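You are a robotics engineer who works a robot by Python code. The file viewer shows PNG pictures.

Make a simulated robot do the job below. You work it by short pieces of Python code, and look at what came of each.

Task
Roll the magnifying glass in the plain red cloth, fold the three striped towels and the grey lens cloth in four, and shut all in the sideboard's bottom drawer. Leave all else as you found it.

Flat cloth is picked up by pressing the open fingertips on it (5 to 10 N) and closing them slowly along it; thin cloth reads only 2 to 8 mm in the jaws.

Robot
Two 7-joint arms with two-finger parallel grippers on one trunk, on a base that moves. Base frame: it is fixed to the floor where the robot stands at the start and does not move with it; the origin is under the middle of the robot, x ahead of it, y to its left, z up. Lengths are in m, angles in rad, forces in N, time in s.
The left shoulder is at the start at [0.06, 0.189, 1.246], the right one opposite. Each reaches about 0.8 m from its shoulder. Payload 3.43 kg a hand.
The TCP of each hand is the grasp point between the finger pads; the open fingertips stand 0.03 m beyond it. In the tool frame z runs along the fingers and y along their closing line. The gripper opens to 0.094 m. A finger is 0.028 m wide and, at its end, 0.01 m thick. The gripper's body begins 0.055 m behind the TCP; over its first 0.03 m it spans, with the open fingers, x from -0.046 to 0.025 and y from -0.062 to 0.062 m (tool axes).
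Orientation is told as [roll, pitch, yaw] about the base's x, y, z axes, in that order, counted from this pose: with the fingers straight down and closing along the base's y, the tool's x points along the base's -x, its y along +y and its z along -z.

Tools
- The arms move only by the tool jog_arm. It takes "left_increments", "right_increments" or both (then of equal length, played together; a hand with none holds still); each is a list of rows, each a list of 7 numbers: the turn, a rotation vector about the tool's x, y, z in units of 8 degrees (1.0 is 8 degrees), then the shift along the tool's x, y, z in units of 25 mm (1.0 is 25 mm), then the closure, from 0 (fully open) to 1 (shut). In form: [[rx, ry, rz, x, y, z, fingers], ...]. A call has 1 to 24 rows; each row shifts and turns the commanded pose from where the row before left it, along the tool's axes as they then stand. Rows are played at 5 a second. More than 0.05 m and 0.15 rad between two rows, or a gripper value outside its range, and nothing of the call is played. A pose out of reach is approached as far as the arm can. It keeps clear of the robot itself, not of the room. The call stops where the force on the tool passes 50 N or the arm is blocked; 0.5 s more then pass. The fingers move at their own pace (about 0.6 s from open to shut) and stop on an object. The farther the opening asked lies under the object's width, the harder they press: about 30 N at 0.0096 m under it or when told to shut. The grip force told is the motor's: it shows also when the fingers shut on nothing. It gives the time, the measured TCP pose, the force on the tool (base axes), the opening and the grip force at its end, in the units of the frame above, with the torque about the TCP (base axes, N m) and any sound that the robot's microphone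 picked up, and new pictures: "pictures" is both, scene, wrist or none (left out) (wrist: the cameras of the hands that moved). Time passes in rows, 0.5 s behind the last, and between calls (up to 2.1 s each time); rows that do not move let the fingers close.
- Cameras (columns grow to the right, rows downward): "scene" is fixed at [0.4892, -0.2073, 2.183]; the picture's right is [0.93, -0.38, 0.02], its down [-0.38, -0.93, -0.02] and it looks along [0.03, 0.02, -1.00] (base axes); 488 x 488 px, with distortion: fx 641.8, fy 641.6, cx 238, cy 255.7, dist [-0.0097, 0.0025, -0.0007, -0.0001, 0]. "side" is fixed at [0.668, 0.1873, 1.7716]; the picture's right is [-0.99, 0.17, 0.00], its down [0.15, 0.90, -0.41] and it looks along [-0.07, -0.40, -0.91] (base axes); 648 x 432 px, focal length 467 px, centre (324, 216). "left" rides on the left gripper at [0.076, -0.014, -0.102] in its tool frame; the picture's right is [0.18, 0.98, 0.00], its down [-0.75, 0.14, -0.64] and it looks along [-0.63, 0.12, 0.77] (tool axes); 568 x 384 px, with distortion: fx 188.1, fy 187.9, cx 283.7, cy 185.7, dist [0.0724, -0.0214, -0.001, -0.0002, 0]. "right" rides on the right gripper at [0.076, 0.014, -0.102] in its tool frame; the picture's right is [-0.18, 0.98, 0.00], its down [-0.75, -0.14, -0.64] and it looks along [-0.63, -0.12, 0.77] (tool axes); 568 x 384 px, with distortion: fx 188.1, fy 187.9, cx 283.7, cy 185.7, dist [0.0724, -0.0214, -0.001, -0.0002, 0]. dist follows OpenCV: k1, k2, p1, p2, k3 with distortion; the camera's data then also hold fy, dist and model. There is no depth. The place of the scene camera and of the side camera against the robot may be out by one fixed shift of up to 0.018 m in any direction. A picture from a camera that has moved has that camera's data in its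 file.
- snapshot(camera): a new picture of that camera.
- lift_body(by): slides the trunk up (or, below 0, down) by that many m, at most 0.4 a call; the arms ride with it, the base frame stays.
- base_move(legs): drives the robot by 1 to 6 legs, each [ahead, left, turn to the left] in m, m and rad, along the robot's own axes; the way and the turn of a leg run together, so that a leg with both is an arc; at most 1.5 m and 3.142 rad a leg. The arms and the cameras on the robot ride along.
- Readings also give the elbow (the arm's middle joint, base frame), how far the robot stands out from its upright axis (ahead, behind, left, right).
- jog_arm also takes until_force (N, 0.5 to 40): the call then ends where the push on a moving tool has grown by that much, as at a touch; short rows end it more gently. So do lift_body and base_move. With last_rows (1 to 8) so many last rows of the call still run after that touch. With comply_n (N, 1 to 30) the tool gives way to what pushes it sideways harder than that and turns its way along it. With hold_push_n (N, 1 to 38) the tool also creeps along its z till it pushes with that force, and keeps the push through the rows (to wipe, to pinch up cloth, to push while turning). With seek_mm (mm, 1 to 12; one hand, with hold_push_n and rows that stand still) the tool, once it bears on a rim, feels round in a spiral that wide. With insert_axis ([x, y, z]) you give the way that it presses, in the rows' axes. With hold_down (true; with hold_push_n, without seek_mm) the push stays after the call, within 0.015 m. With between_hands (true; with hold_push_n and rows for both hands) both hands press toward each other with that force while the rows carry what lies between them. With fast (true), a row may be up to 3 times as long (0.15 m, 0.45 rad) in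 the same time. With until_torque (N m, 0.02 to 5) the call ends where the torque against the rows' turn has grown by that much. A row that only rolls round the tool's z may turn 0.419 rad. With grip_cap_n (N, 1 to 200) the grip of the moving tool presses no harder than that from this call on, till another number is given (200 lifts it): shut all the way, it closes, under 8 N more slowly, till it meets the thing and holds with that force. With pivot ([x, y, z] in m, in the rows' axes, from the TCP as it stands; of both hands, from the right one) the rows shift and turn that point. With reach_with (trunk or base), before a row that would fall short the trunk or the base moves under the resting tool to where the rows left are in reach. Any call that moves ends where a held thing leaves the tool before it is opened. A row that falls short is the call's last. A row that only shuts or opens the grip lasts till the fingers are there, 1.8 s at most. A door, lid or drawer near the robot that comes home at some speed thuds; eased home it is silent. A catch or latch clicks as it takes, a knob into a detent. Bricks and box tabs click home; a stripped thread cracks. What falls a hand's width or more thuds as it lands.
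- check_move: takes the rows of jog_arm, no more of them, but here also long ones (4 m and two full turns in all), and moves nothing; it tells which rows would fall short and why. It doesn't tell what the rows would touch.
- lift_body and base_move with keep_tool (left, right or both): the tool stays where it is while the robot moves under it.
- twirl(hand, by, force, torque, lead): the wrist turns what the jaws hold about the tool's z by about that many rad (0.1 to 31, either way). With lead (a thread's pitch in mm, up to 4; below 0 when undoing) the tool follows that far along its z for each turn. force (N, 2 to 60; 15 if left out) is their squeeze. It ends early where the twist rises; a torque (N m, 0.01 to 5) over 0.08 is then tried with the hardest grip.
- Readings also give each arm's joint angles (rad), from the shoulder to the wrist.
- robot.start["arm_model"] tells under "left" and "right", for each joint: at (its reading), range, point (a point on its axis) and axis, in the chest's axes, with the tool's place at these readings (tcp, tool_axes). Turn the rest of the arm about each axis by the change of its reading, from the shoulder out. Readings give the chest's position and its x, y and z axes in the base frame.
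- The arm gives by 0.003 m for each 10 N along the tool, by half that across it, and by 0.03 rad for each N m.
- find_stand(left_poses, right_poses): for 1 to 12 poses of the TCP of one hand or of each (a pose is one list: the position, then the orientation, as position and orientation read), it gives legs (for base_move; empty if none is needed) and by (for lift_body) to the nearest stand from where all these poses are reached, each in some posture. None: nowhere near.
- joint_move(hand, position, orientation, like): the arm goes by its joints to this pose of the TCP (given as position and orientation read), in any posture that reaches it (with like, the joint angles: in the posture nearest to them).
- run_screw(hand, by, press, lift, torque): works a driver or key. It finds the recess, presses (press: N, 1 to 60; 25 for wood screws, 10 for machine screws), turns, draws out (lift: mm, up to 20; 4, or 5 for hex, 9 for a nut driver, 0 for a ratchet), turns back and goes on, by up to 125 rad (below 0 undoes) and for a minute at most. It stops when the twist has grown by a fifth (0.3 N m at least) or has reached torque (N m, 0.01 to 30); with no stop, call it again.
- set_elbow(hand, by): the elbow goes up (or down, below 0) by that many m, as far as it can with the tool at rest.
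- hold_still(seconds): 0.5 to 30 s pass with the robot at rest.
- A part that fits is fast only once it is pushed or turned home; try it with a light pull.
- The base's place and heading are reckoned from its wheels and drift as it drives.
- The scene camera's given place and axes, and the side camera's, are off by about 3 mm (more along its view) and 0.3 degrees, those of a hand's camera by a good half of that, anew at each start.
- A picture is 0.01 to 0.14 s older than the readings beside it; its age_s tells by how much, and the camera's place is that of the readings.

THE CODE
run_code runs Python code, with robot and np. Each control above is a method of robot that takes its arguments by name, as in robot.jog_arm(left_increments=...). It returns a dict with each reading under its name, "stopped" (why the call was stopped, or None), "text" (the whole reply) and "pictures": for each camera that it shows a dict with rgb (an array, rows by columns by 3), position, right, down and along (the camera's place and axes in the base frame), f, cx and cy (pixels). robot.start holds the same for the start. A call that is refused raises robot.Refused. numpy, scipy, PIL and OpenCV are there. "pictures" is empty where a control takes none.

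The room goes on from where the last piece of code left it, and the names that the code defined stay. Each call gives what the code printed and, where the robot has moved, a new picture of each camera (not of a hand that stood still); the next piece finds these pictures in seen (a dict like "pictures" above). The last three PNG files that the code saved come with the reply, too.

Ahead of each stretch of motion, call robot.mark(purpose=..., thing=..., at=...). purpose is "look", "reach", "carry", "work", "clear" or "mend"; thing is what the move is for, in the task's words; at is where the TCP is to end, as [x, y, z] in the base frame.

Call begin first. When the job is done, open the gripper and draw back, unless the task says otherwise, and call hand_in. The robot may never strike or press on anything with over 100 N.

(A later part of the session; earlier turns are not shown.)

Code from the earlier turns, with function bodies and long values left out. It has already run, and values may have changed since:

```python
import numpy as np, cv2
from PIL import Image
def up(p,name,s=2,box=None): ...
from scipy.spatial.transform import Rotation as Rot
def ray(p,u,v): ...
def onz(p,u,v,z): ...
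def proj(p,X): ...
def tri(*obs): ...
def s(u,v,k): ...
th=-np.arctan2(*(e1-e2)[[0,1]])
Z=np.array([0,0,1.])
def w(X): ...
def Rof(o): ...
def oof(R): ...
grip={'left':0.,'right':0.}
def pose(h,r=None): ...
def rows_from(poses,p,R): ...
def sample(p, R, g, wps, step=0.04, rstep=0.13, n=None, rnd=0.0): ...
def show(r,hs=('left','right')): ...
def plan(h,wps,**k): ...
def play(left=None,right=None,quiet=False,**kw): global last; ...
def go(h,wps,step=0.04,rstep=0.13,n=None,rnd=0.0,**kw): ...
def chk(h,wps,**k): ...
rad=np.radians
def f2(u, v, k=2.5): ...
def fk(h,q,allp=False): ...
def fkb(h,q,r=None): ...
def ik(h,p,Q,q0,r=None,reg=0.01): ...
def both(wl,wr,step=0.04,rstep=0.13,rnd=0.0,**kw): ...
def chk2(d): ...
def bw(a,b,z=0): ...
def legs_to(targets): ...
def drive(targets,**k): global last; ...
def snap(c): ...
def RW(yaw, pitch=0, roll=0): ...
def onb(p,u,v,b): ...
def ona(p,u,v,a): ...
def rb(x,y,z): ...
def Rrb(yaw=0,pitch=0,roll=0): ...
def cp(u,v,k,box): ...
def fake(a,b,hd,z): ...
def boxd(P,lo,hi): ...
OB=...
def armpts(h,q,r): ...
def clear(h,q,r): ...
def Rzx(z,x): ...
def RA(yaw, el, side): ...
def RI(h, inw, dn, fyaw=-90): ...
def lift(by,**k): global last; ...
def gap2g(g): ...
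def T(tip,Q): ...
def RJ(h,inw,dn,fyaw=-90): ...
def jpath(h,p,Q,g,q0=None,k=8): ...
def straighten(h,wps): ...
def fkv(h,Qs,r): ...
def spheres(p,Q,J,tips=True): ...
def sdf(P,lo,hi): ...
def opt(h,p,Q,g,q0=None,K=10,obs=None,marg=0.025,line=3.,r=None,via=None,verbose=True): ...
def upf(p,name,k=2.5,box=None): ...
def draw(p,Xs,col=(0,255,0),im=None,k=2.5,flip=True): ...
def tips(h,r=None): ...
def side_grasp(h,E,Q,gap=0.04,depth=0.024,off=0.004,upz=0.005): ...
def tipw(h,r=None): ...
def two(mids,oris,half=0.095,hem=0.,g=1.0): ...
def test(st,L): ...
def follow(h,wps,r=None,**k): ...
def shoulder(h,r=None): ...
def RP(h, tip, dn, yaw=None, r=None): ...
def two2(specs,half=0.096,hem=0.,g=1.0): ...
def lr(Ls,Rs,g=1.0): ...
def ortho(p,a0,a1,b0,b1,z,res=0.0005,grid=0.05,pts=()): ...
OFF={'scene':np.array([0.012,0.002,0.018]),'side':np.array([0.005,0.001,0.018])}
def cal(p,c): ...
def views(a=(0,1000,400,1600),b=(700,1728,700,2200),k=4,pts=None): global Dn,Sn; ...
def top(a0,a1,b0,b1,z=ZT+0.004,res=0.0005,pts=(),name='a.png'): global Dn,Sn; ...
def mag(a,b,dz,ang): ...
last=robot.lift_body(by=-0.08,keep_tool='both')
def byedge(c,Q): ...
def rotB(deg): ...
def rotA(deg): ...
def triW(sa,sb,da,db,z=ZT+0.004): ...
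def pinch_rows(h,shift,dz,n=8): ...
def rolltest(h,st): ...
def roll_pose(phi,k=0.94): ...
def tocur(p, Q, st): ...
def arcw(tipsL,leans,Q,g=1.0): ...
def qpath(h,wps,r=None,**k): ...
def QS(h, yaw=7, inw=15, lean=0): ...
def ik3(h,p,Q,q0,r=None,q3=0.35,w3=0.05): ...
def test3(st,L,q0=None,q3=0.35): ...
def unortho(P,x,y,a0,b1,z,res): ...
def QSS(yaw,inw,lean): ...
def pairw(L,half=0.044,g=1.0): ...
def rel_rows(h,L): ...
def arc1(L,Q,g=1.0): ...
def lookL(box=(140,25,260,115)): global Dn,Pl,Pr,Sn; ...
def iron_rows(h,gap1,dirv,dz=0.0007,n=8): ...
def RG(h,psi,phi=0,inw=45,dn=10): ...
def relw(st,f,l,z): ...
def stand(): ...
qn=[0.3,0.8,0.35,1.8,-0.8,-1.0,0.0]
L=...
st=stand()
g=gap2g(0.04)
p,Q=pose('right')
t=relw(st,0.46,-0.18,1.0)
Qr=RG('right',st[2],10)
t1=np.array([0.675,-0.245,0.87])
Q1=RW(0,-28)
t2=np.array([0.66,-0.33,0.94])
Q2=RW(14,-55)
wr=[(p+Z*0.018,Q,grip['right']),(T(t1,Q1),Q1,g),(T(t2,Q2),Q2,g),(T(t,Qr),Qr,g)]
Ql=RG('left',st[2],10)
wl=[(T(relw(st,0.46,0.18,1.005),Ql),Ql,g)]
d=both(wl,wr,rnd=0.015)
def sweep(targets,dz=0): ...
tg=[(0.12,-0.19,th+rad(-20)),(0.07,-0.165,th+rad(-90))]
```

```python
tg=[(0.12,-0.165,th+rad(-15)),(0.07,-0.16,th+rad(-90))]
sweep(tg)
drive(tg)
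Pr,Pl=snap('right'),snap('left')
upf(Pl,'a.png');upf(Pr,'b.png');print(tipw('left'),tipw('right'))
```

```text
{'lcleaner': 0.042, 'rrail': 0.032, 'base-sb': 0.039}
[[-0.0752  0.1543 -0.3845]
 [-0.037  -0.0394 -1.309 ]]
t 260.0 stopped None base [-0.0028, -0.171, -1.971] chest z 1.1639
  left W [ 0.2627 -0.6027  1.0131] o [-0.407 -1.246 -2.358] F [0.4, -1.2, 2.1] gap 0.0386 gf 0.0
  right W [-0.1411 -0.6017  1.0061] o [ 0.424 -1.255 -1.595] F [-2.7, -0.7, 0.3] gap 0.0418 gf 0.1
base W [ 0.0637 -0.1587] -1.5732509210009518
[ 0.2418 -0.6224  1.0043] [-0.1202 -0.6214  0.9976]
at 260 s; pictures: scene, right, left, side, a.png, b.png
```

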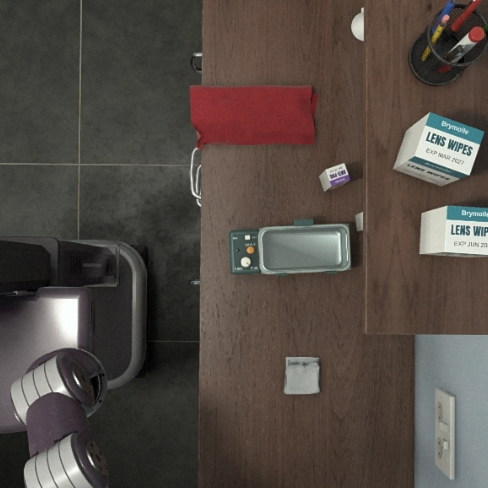

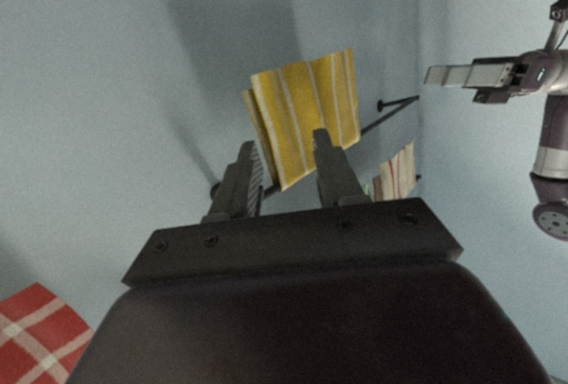

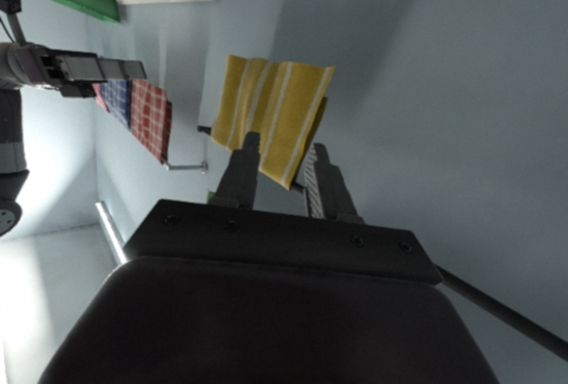

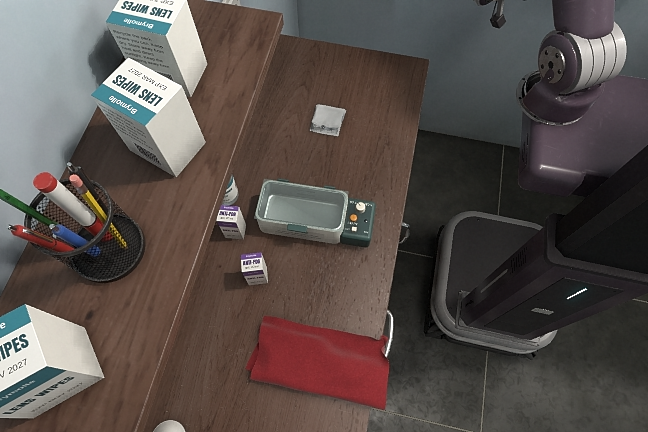

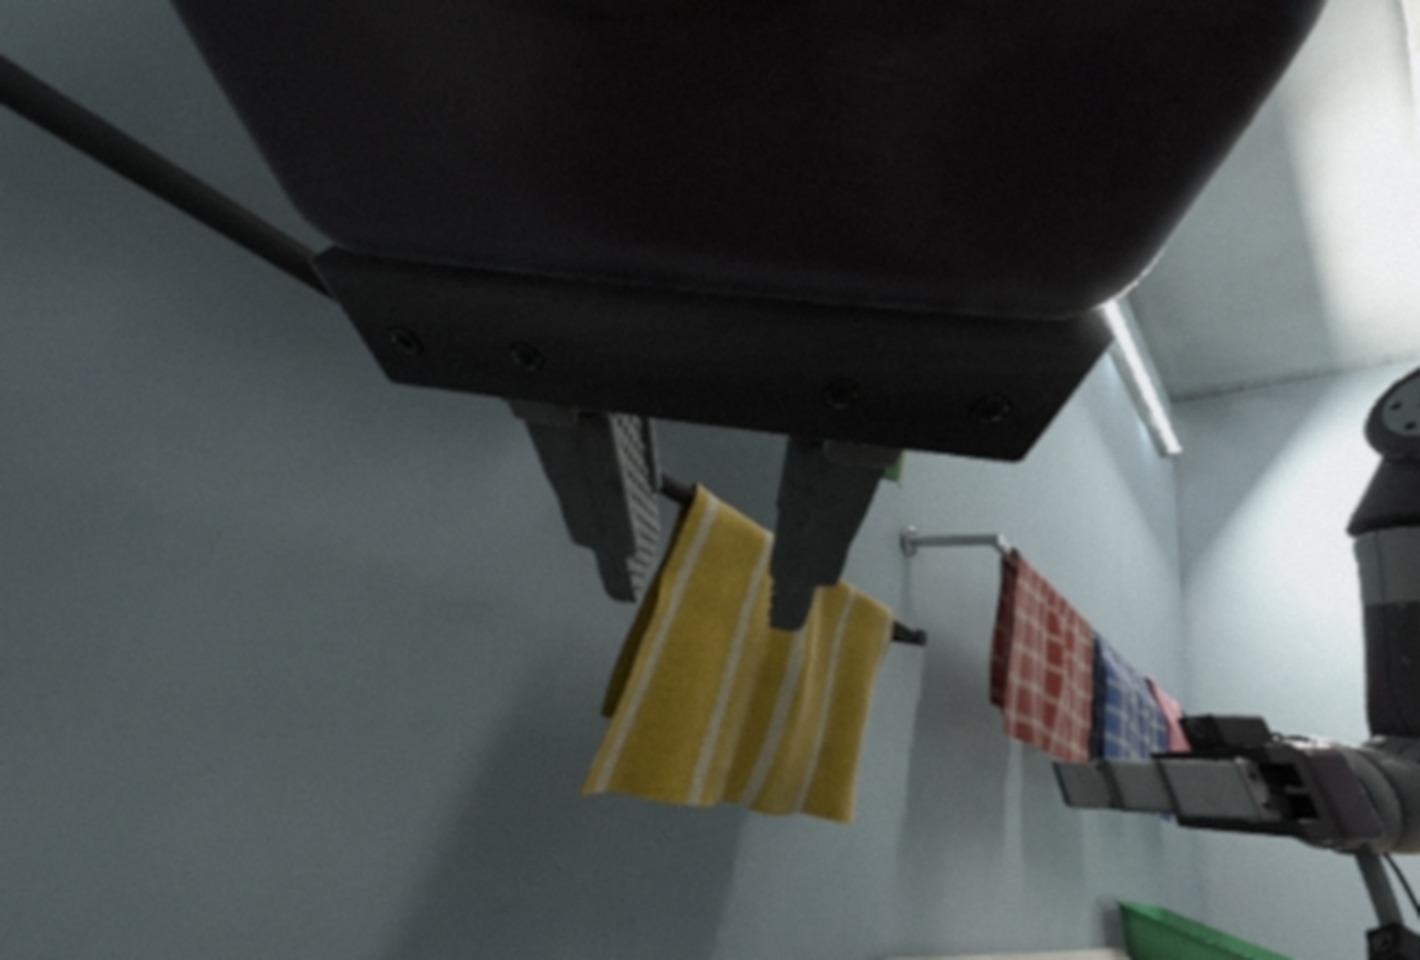

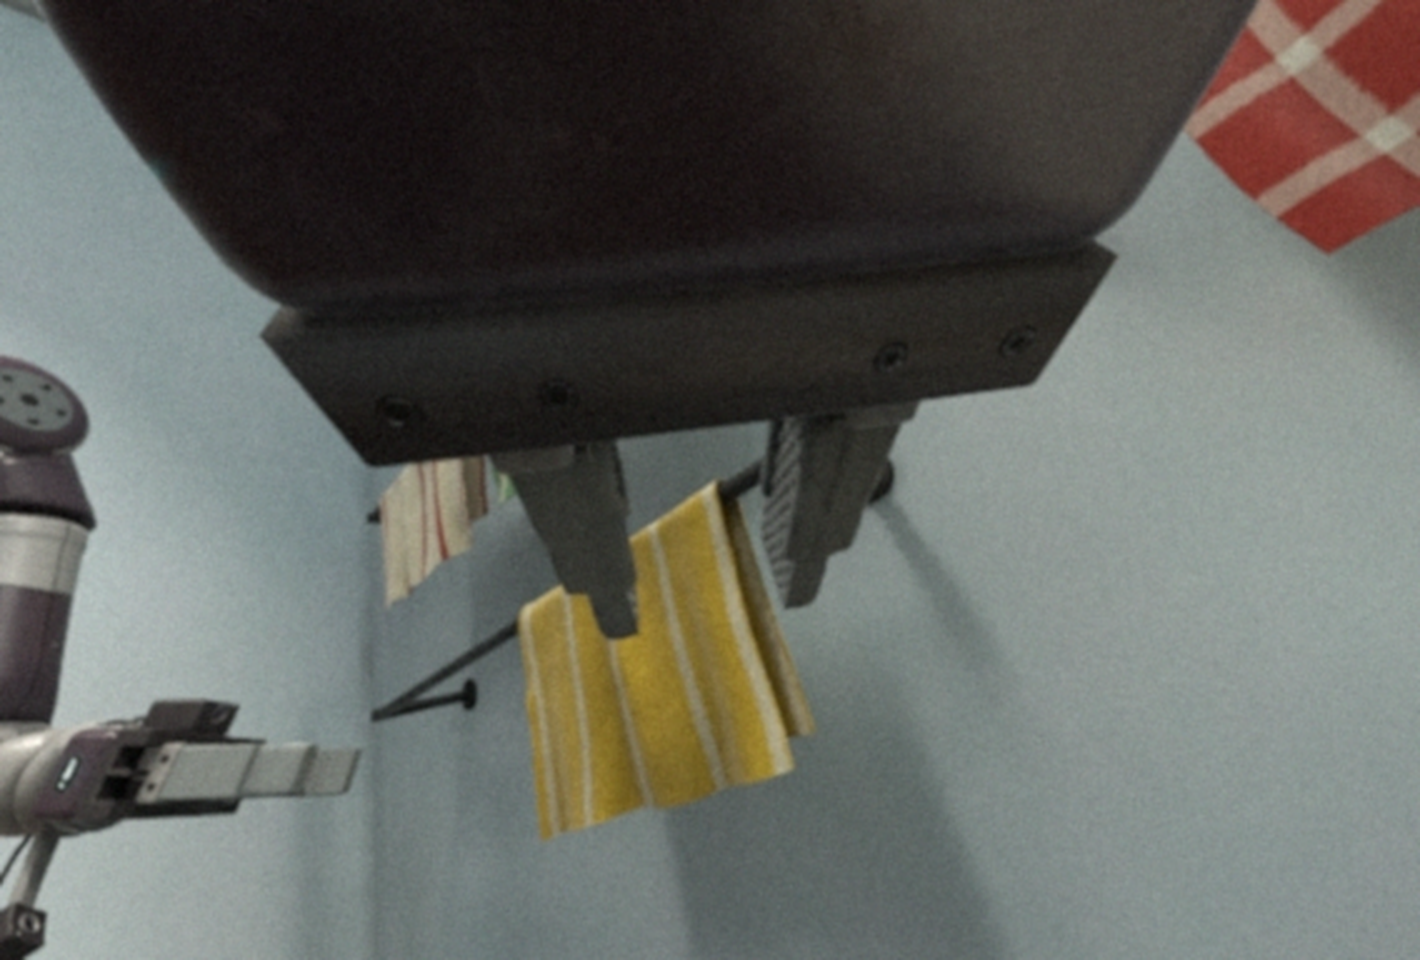

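```python
def tw(l,r_):
    X,e=tri((Pl,*f2(*l)),(Pr,*f2(*r_)));print(w(X).round(4),e);return w(X)
EL=tw((583,795),(543,839));ER=tw((851,822),(794,769));tw((697,484),(519,607));tw((893,610),(715,482))
print(w(ona(Pl,*f2(602,715),EL[0])),w(ona(Pr,*f2(815,733),ER[0])))
```

```text
[ 0.1884 -0.7336  0.9096] [0.0013, 0.0013]
[-0.0454 -0.74    0.9174] [0.0009, 0.0009]
[ 0.1836 -0.7372  1.0839] [0.0006, 0.0006]
[-0.0584 -0.7396  1.0829] [0.0006, 0.0006]
[ 0.1884 -0.7426  0.944 ] [-0.0454 -0.7716  0.9255]
at 260 s; pictures: none, as the robot has not moved
```

```python
def rail_in(EL,ER,psi=-90,dn=10):
    out=[];g=gap2g(0.04)
    for h,E in(('left',EL),('right',ER)):
        Q=RG(h,psi,0,dn=dn);t,zh,n=side_grasp(h,E,Q);print(h,t.round(4))
        out.append([(T(t-0.065*zh+Z*0.005,Q),Q,g),(T(t,Q),Q,g)])
    return out
wl,wr=rail_in(EL,ER)
d=both(wl,wr,step=0.025,rnd=0.012)
if chk2(d):
    r=play(**d,pictures='wrist');print(tipw('left'),tipw('right'))
    Pr,Pl=r['pictures']['right'],r['pictures']['left']
    Image.fromarray(np.hstack([draw(P,tips(h),k=3)[400:1100,500:1250] for P,h in((Pl,'left'),(Pr,'right'))])).save('a.png')
```

```text
left [ 0.1601 -0.7392  0.9146]
right [-0.0171 -0.7457  0.9224]
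8 every row is in reach
t 262.0 stopped None base [-0.0028, -0.1711, -1.971] chest z 1.1638
  left W [ 0.1812 -0.7185  0.92  ] o [ 0.002 -1.4   -2.752] F [1.0, -1.2, 1.3] gap 0.0386 gf 0.0
  right W [-0.0369 -0.7255  0.9283] o [-0.028 -1.396 -1.152] F [-3.1, -0.8, 0.2] gap 0.0418 gf 0.0
[ 0.1604 -0.7395  0.9149] [-0.0159 -0.7463  0.9231]
at 263 s; pictures: scene, right, left, side, a.png
```

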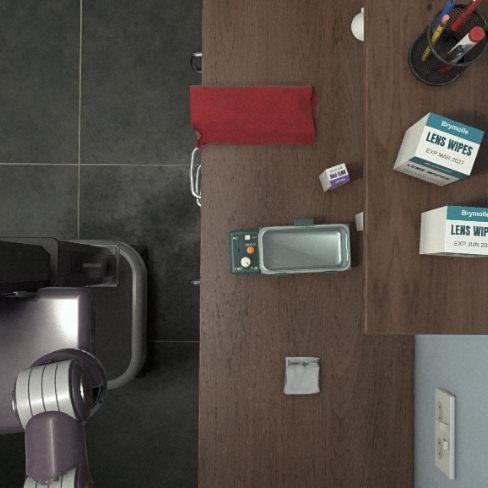

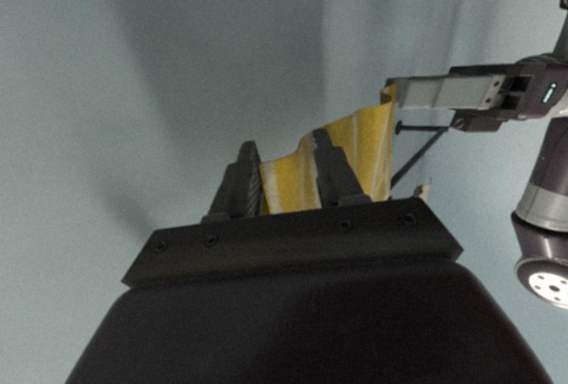

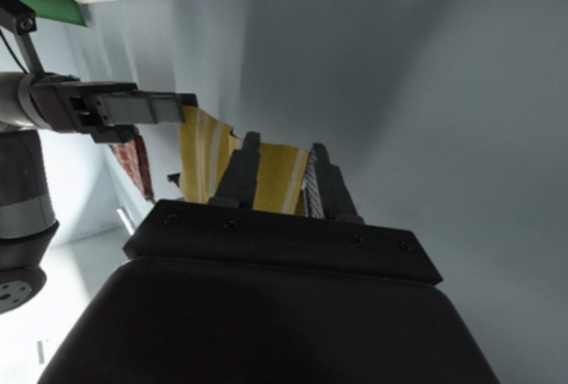

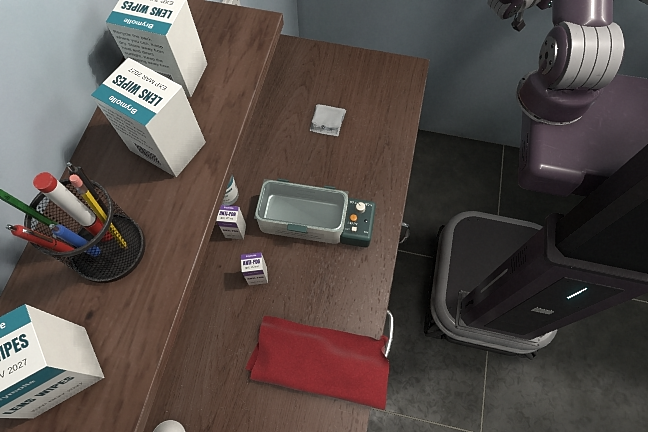

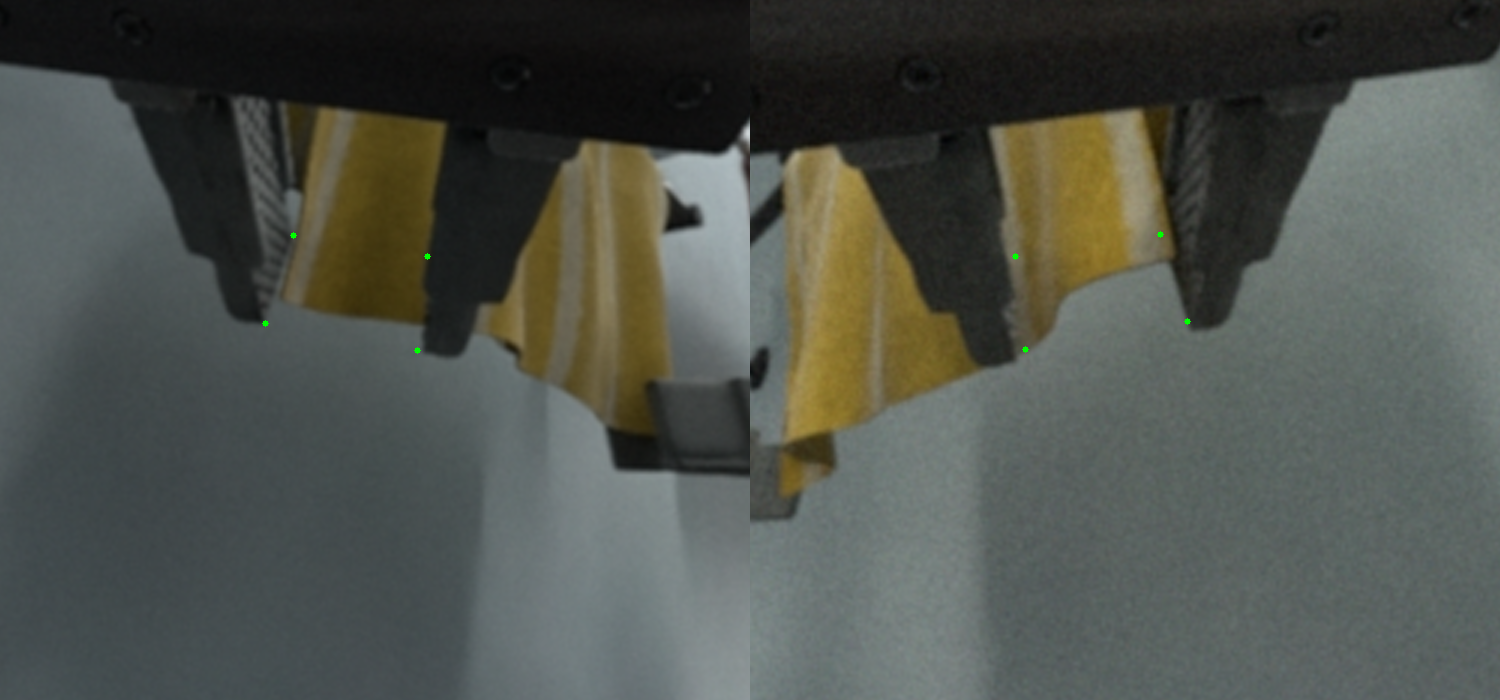

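```python
def close_rows(h,dp=np.zeros(3),n=4):
    p,Q=pose(h);g0=grip[h];L=[(p+dp*min(1,2*i/n),Q,g0+(1-g0)*i/n) for i in range(1,n+1)];L.append(L[-1]);return rows_from(L,p,Q)
r=play(left=close_rows('left',Z*0.001),right=close_rows('right',Z*0.004),pictures='wrist');print(tipw('left'),tipw('right'))
Pr,Pl=r['pictures']['right'],r['pictures']['left']
Image.fromarray(np.hstack([draw(P,tips(h),k=3)[400:1100,500:1250] for P,h in((Pl,'left'),(Pr,'right'))])).save('a.png')
```

```text
t 269.3 stopped None base [-0.0028, -0.1711, -1.971] chest z 1.1638
  left W [ 0.1819 -0.7182  0.9206] o [-0.014 -1.396 -2.737] F [0.8, -1.4, 2.0] gap 0.0019 gf 30.1
  right W [-0.0365 -0.7255  0.9314] o [ 0.007 -1.395 -1.187] F [-2.6, -1.1, 0.2] gap 0.0067 gf 18.2
[ 0.1611 -0.7392  0.9154] [-0.0156 -0.7463  0.9262]
at 270 s; pictures: scene, right, left, side, a.png
```

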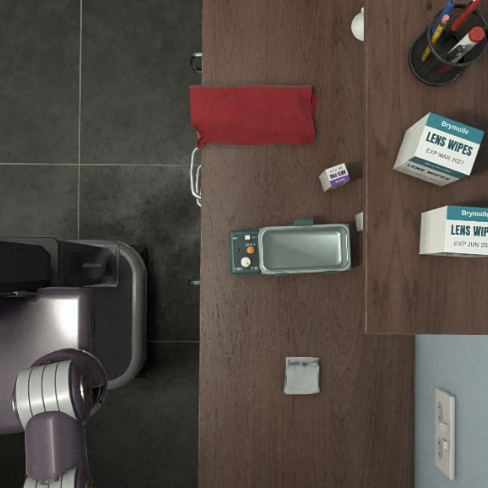

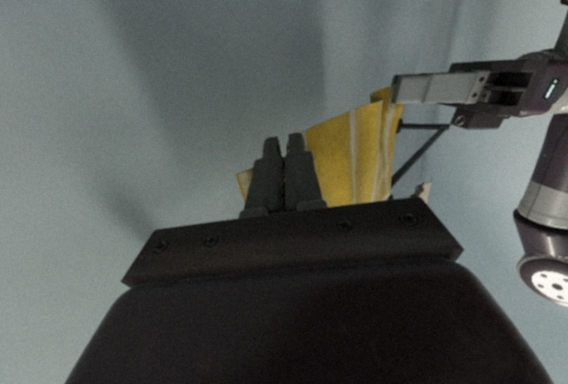

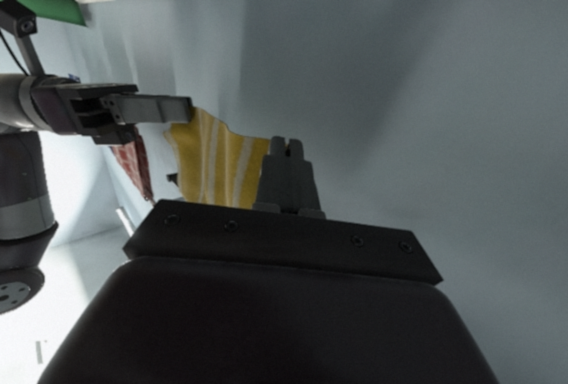

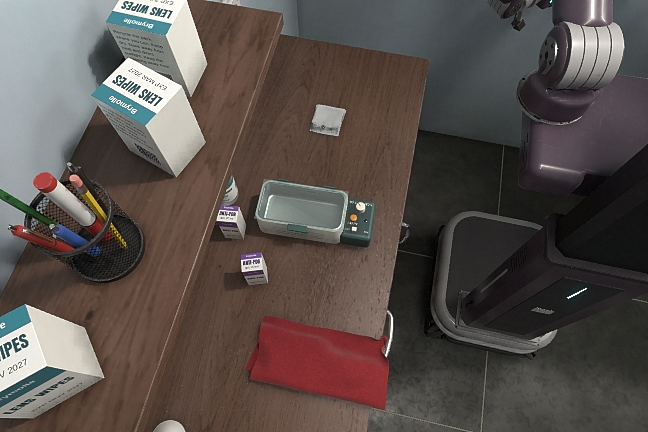

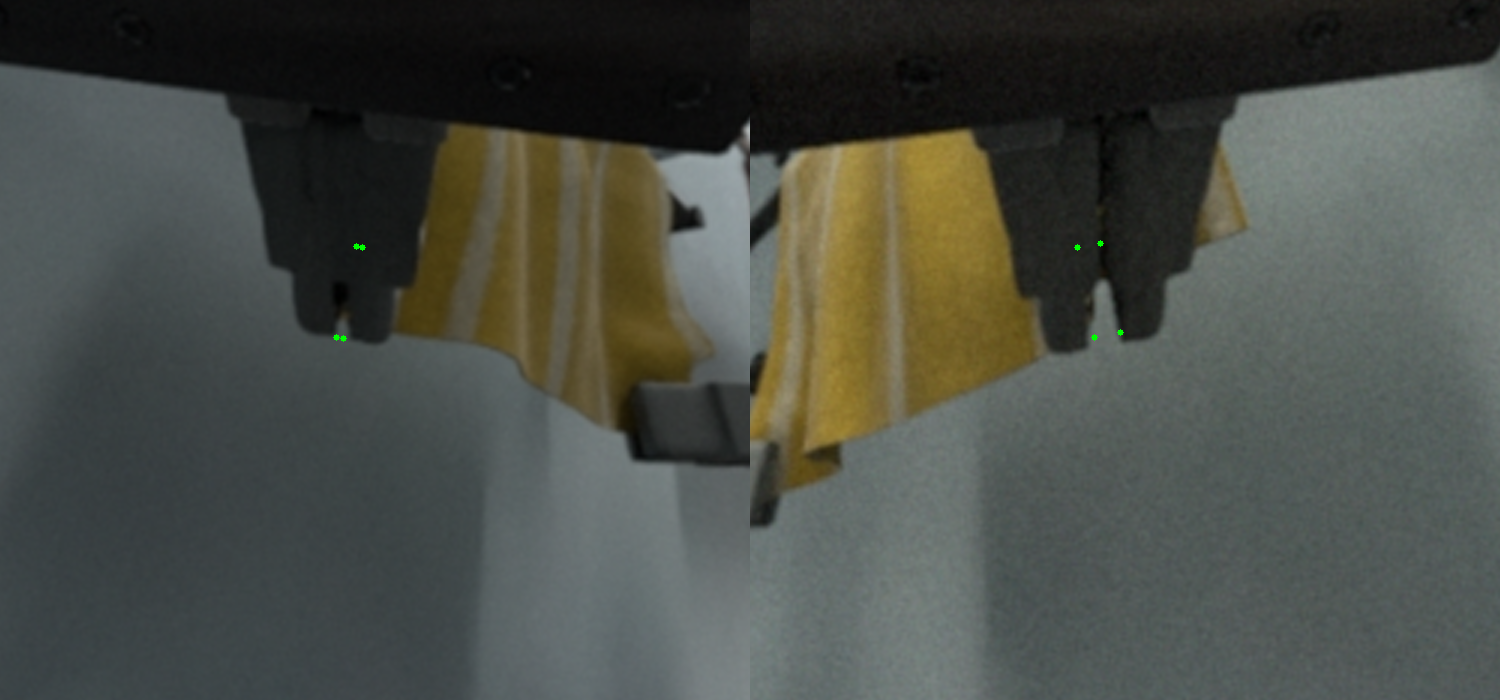

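```python
def hold2(L,psi,half=0.095,dn=10,tilt=0.0):
    # L: (a,b,z,phi) of the middle between the two held corners
    v=np.array([-np.sin(rad(psi)),np.cos(rad(psi)),0]);out=[]
    for h,sg in(('left',1),('right',-1)):
        out.append([(T(np.array(m[:3])+sg*half*v+sg*tilt*Z,RG(h,psi,m[3],dn=dn)),RG(h,psi,m[3],dn=dn),1.0) for m in L])
    return out
wl,wr=hold2([(0.07,-0.68,0.945,8),(0.068,-0.60,1.0,25),(0.066,-0.51,1.04,48)],-90)
robot.mark(purpose='carry',thing='yellow striped towel',at=[float(x) for x in bw(0.455,-0.318,0.85)])
d=both(wl,wr,step=0.026,rnd=0.02)
if chk2(d):
    r=play(**d,pictures='wrist');print(tipw('left'),tipw('right'))
    Pr,Pl=r['pictures']['right'],r['pictures']['left'];upf(Pl,'a.png',k=2);upf(Pr,'b.png',k=2)
```

```text
11 every row is in reach
t 272.7 stopped None base [-0.0028, -0.1711, -1.971] chest z 1.1633
  left W [ 0.1818 -0.4996  1.0587] o [-0.684 -0.607 -2.126] F [0.8, -0.7, 1.1] gap 0.0019 gf 29.6
  right W [-0.0498 -0.4988  1.0597] o [ 0.689 -0.606 -1.815] F [-1.6, 0.2, -0.2] gap 0.0065 gf 17.6
[ 0.161  -0.5097  1.0396] [-0.0289 -0.5089  1.0407]
at 273 s; pictures: scene, right, left, side, a.png, b.png
```

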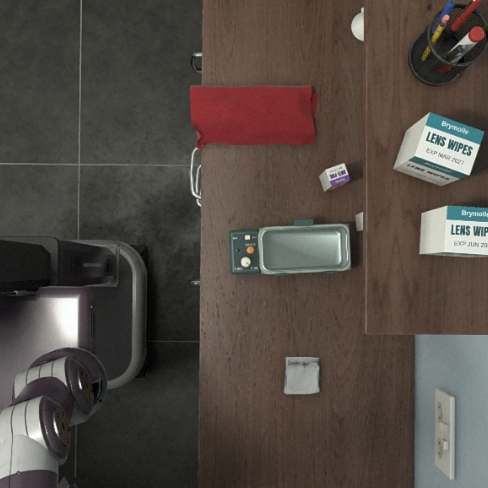

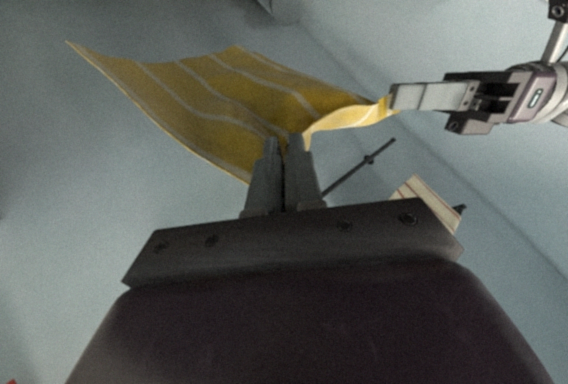

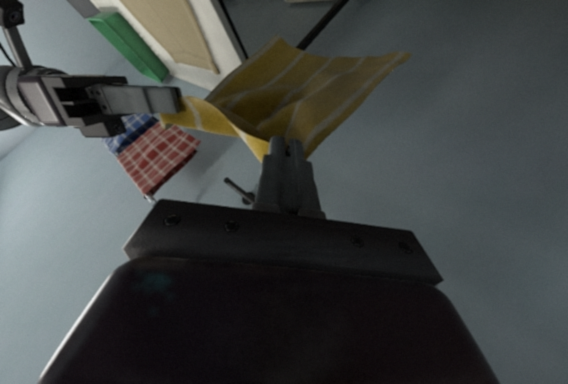

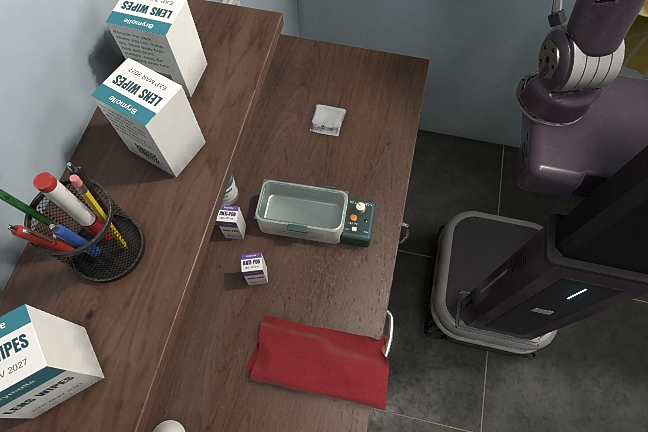

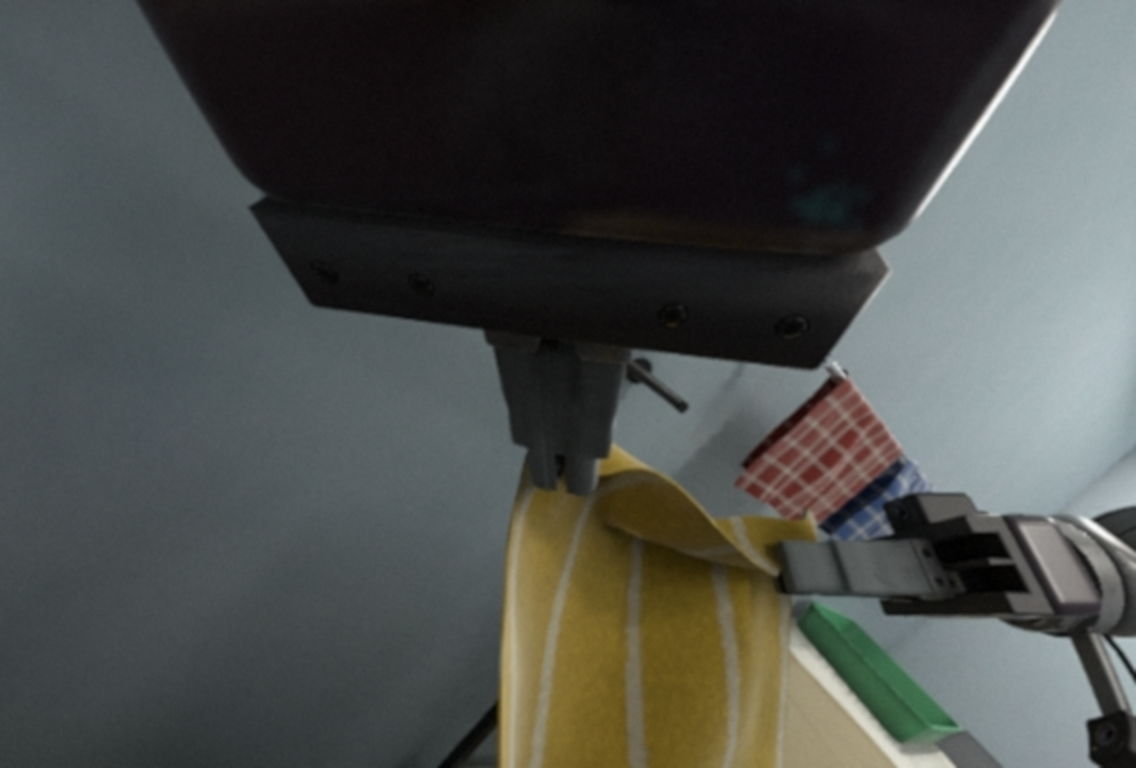

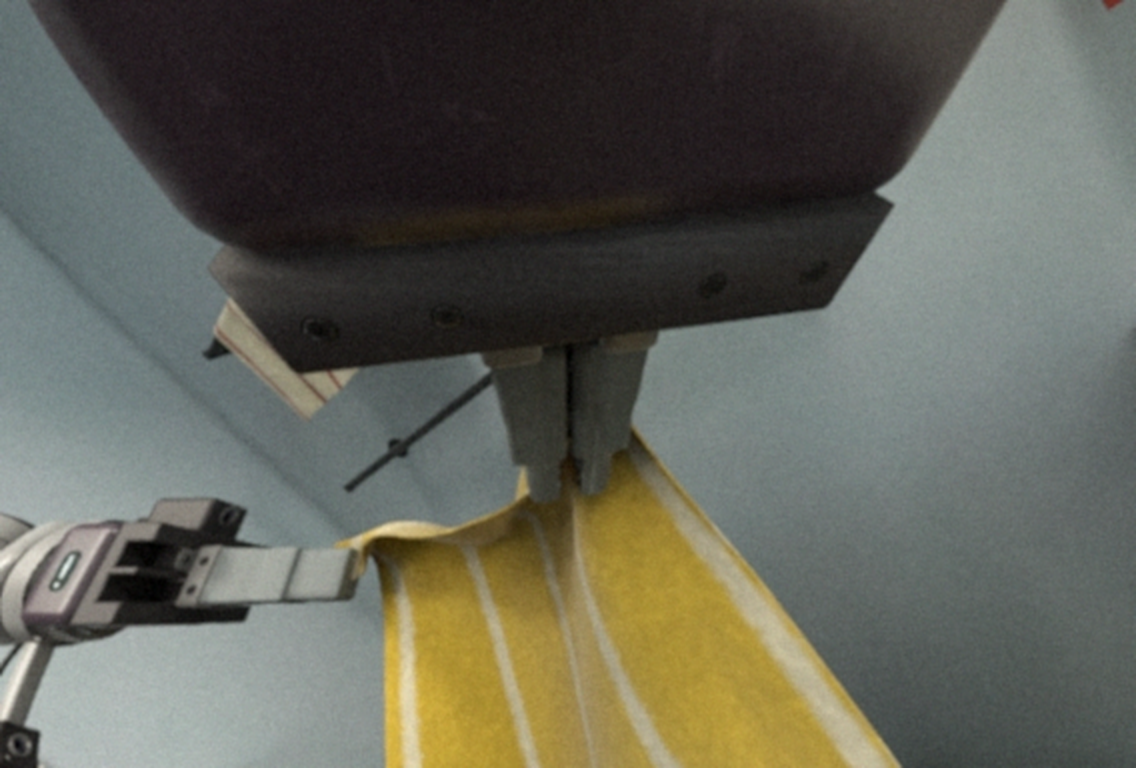

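```python
tg=[(0.055,-0.2225,th+rad(0))]
sweep(tg)
drive(tg)
OFF['scene']=np.array([0.012,0.0065,0.018]);OFF['side']=np.array([0.005,0.0055,0.018])
Pr,Pl=snap('right'),snap('left');print(tipw('left'),tipw('right'))
views(a=(1000,1952,300,1500),b=(0,1000,1000,2400))
Image.fromarray(np.hstack([Pl['rgb'][::-1,::-1],Pr['rgb'][::-1,::-1]])).resize((1704,576),Image.BICUBIC).save('c.png')
```

```text
{}
[[ 0.0433 -0.0568  1.5733]]
t 280.7 stopped None base [-0.0337, -0.224, -0.394] chest z 1.1631
  left W [ 0.3941 -0.1019  1.0586] o [-0.686 -0.609 -0.548] F [0.7, 0.6, 1.2] gap 0.0019 gf 30.0
  right W [ 0.3945 -0.3329  1.0594] o [ 0.689 -0.606 -0.239] F [-0.2, -1.6, -0.3] gap 0.0065 gf 17.5
base W [ 0.0557 -0.2196] 0.0037490789990484163
[ 0.4044 -0.1227  1.0396] [ 0.4045 -0.3119  1.0404]
at 281 s; pictures: scene, right, left, side, a.png, b.png, c.png
```

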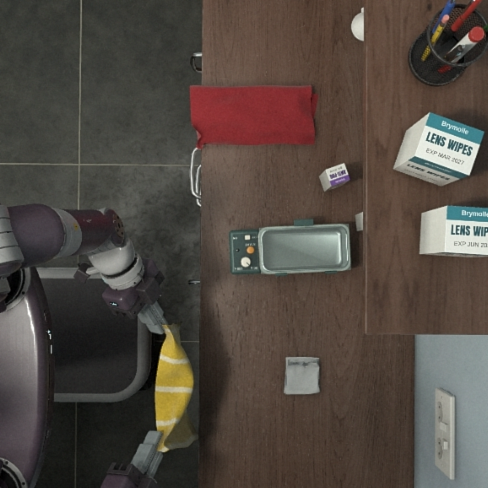

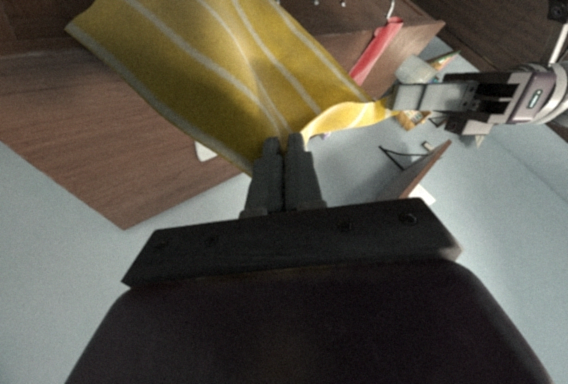

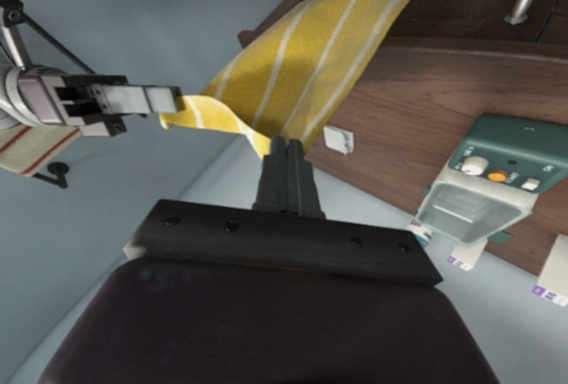

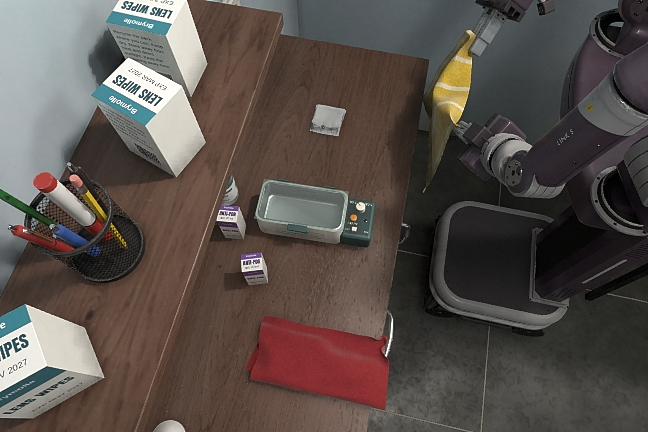

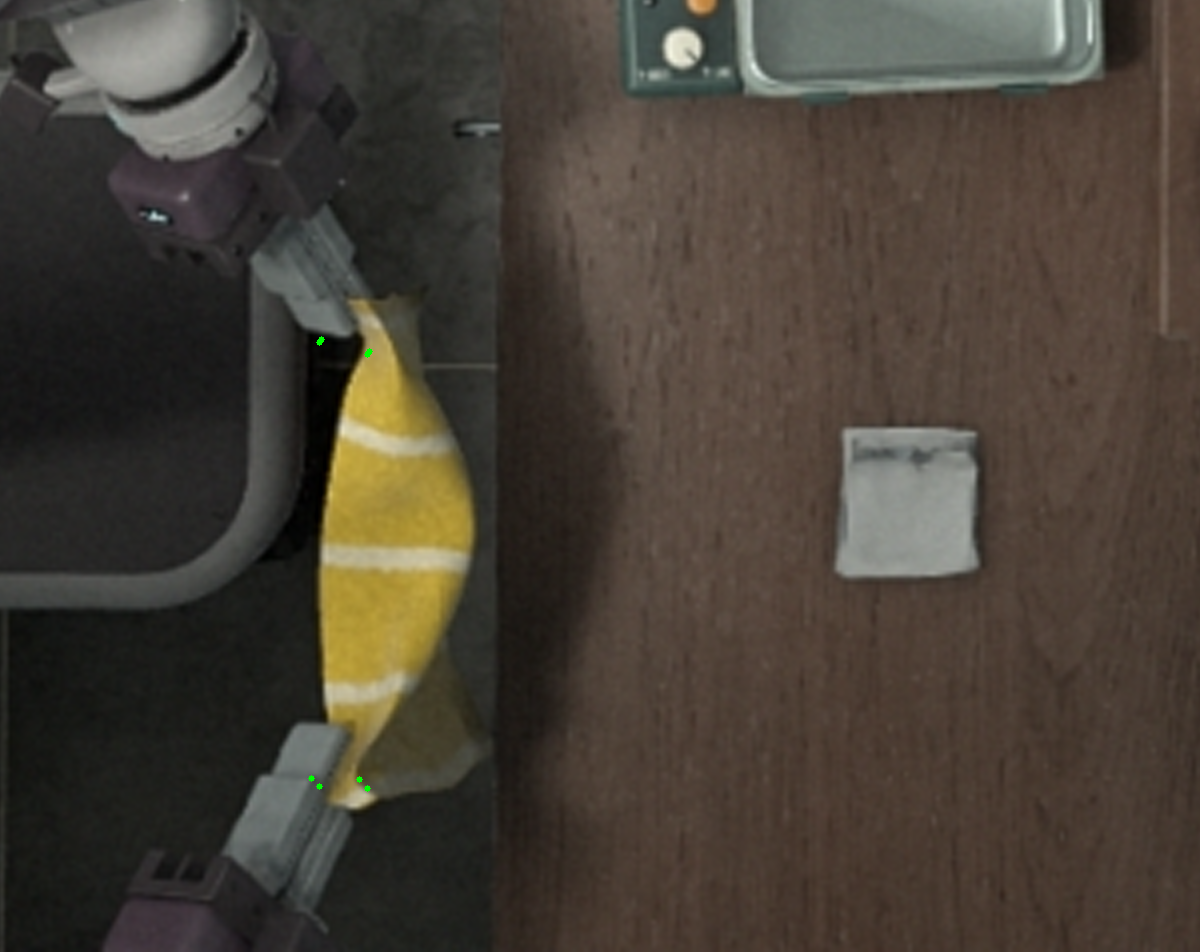

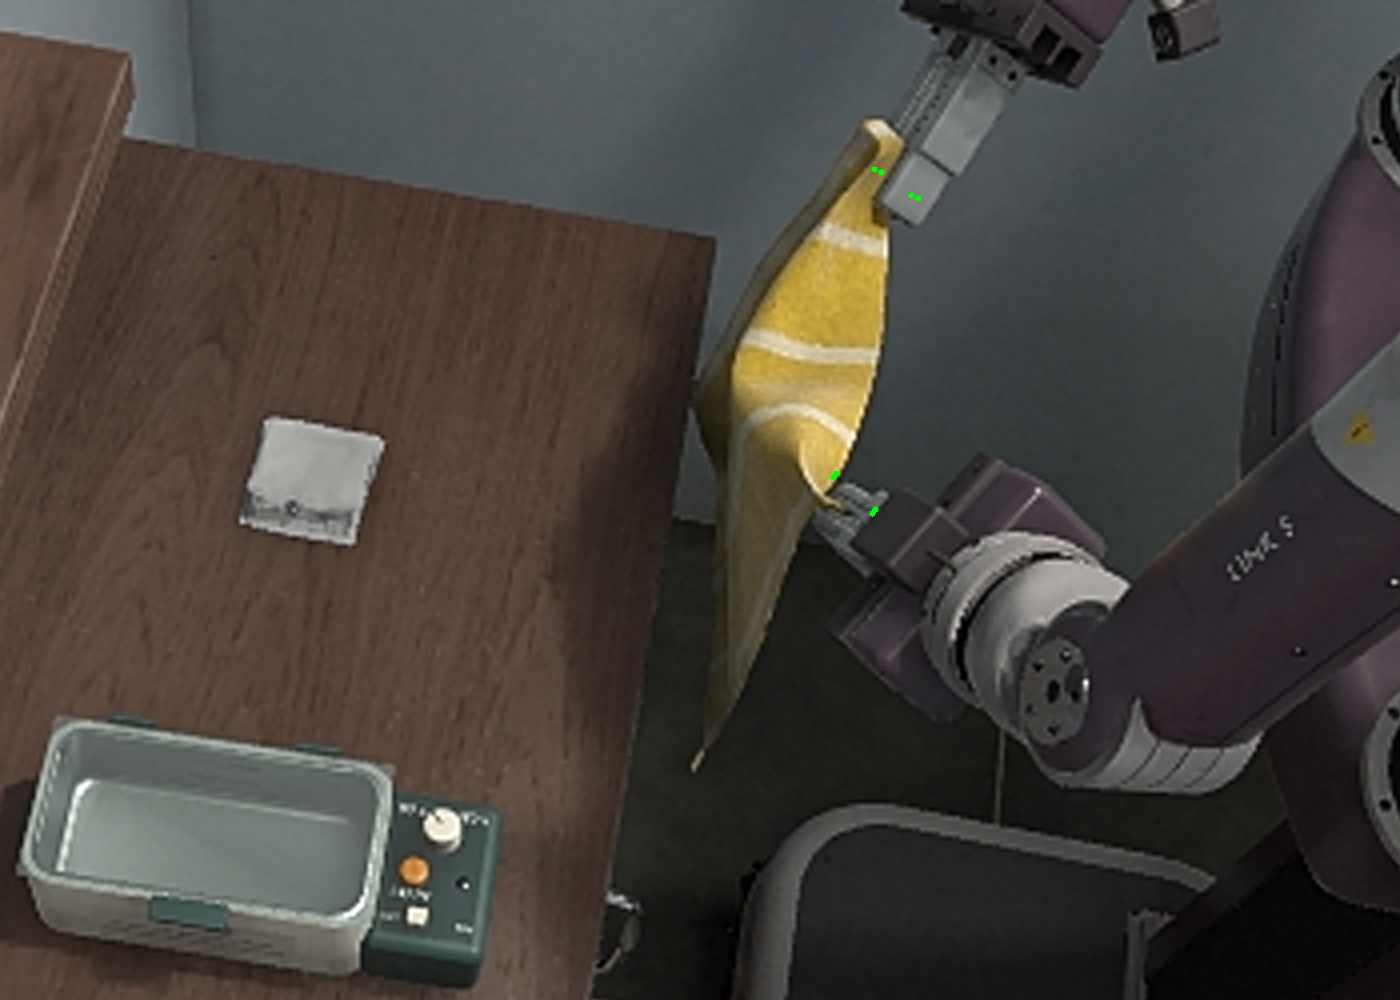

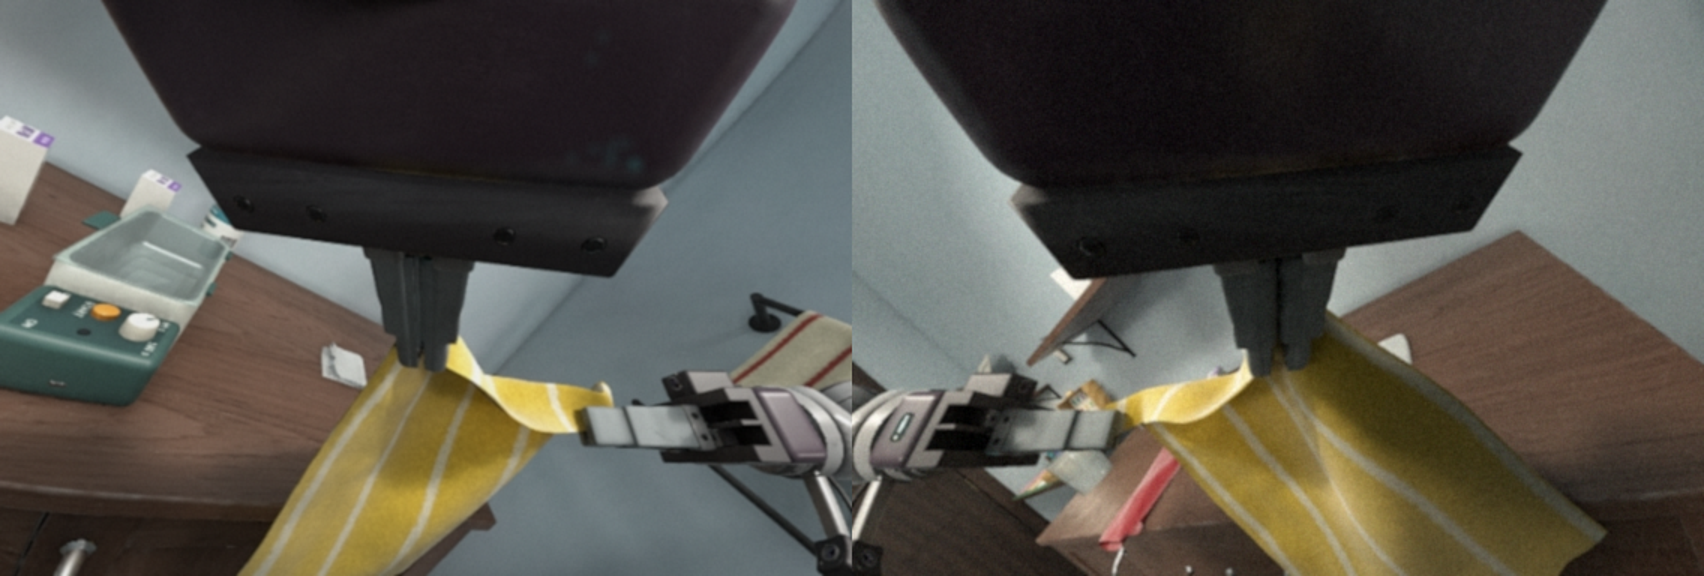

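```python
bc=-0.235
wl,wr=hold2([(0.425,-0.228,0.99,50),(0.49,bc,0.955,52),(0.58,bc,0.94,52),(0.665,bc,0.94,50)],0,half=0.1)
d=both(wl,wr,step=0.02,rnd=0.02);follow('left',wl)
if chk2(d):
    r=play(**d,pictures='wrist');print(tipw('left'),tipw('right'))
    Pr,Pl=r['pictures']['right'],r['pictures']['left']
    views(a=(1000,1952,300,1500),b=(0,1000,1000,2400))
    Image.fromarray(np.hstack([Pl['rgb'][::-1,::-1],Pr['rgb'][::-1,::-1]])).resize((1704,576),Image.BICUBIC).save('c.png')
```

```text
left end [ 0.13  1.04  0.05  1.42 -1.85 -0.86  1.64] max step 0.16 {'cleaner': 0.059}
16 every row is in reach
t 285.7 stopped None base [-0.0337, -0.224, -0.394] chest z 1.1632
  left W [ 0.6554 -0.1149  0.9596] o [-0.698 -0.567 -0.545] F [0.7, 1.0, 0.8] gap 0.0019 gf 30.1
  right W [ 0.6577 -0.3558  0.9583] o [ 0.695 -0.565 -0.251] F [-0.1, -1.4, -0.3] gap 0.0065 gf 17.9
[ 0.6648 -0.1358  0.9402] [ 0.6671 -0.335   0.9388]
at 288 s; pictures: scene, right, left, side, a.png, b.png, c.png
```

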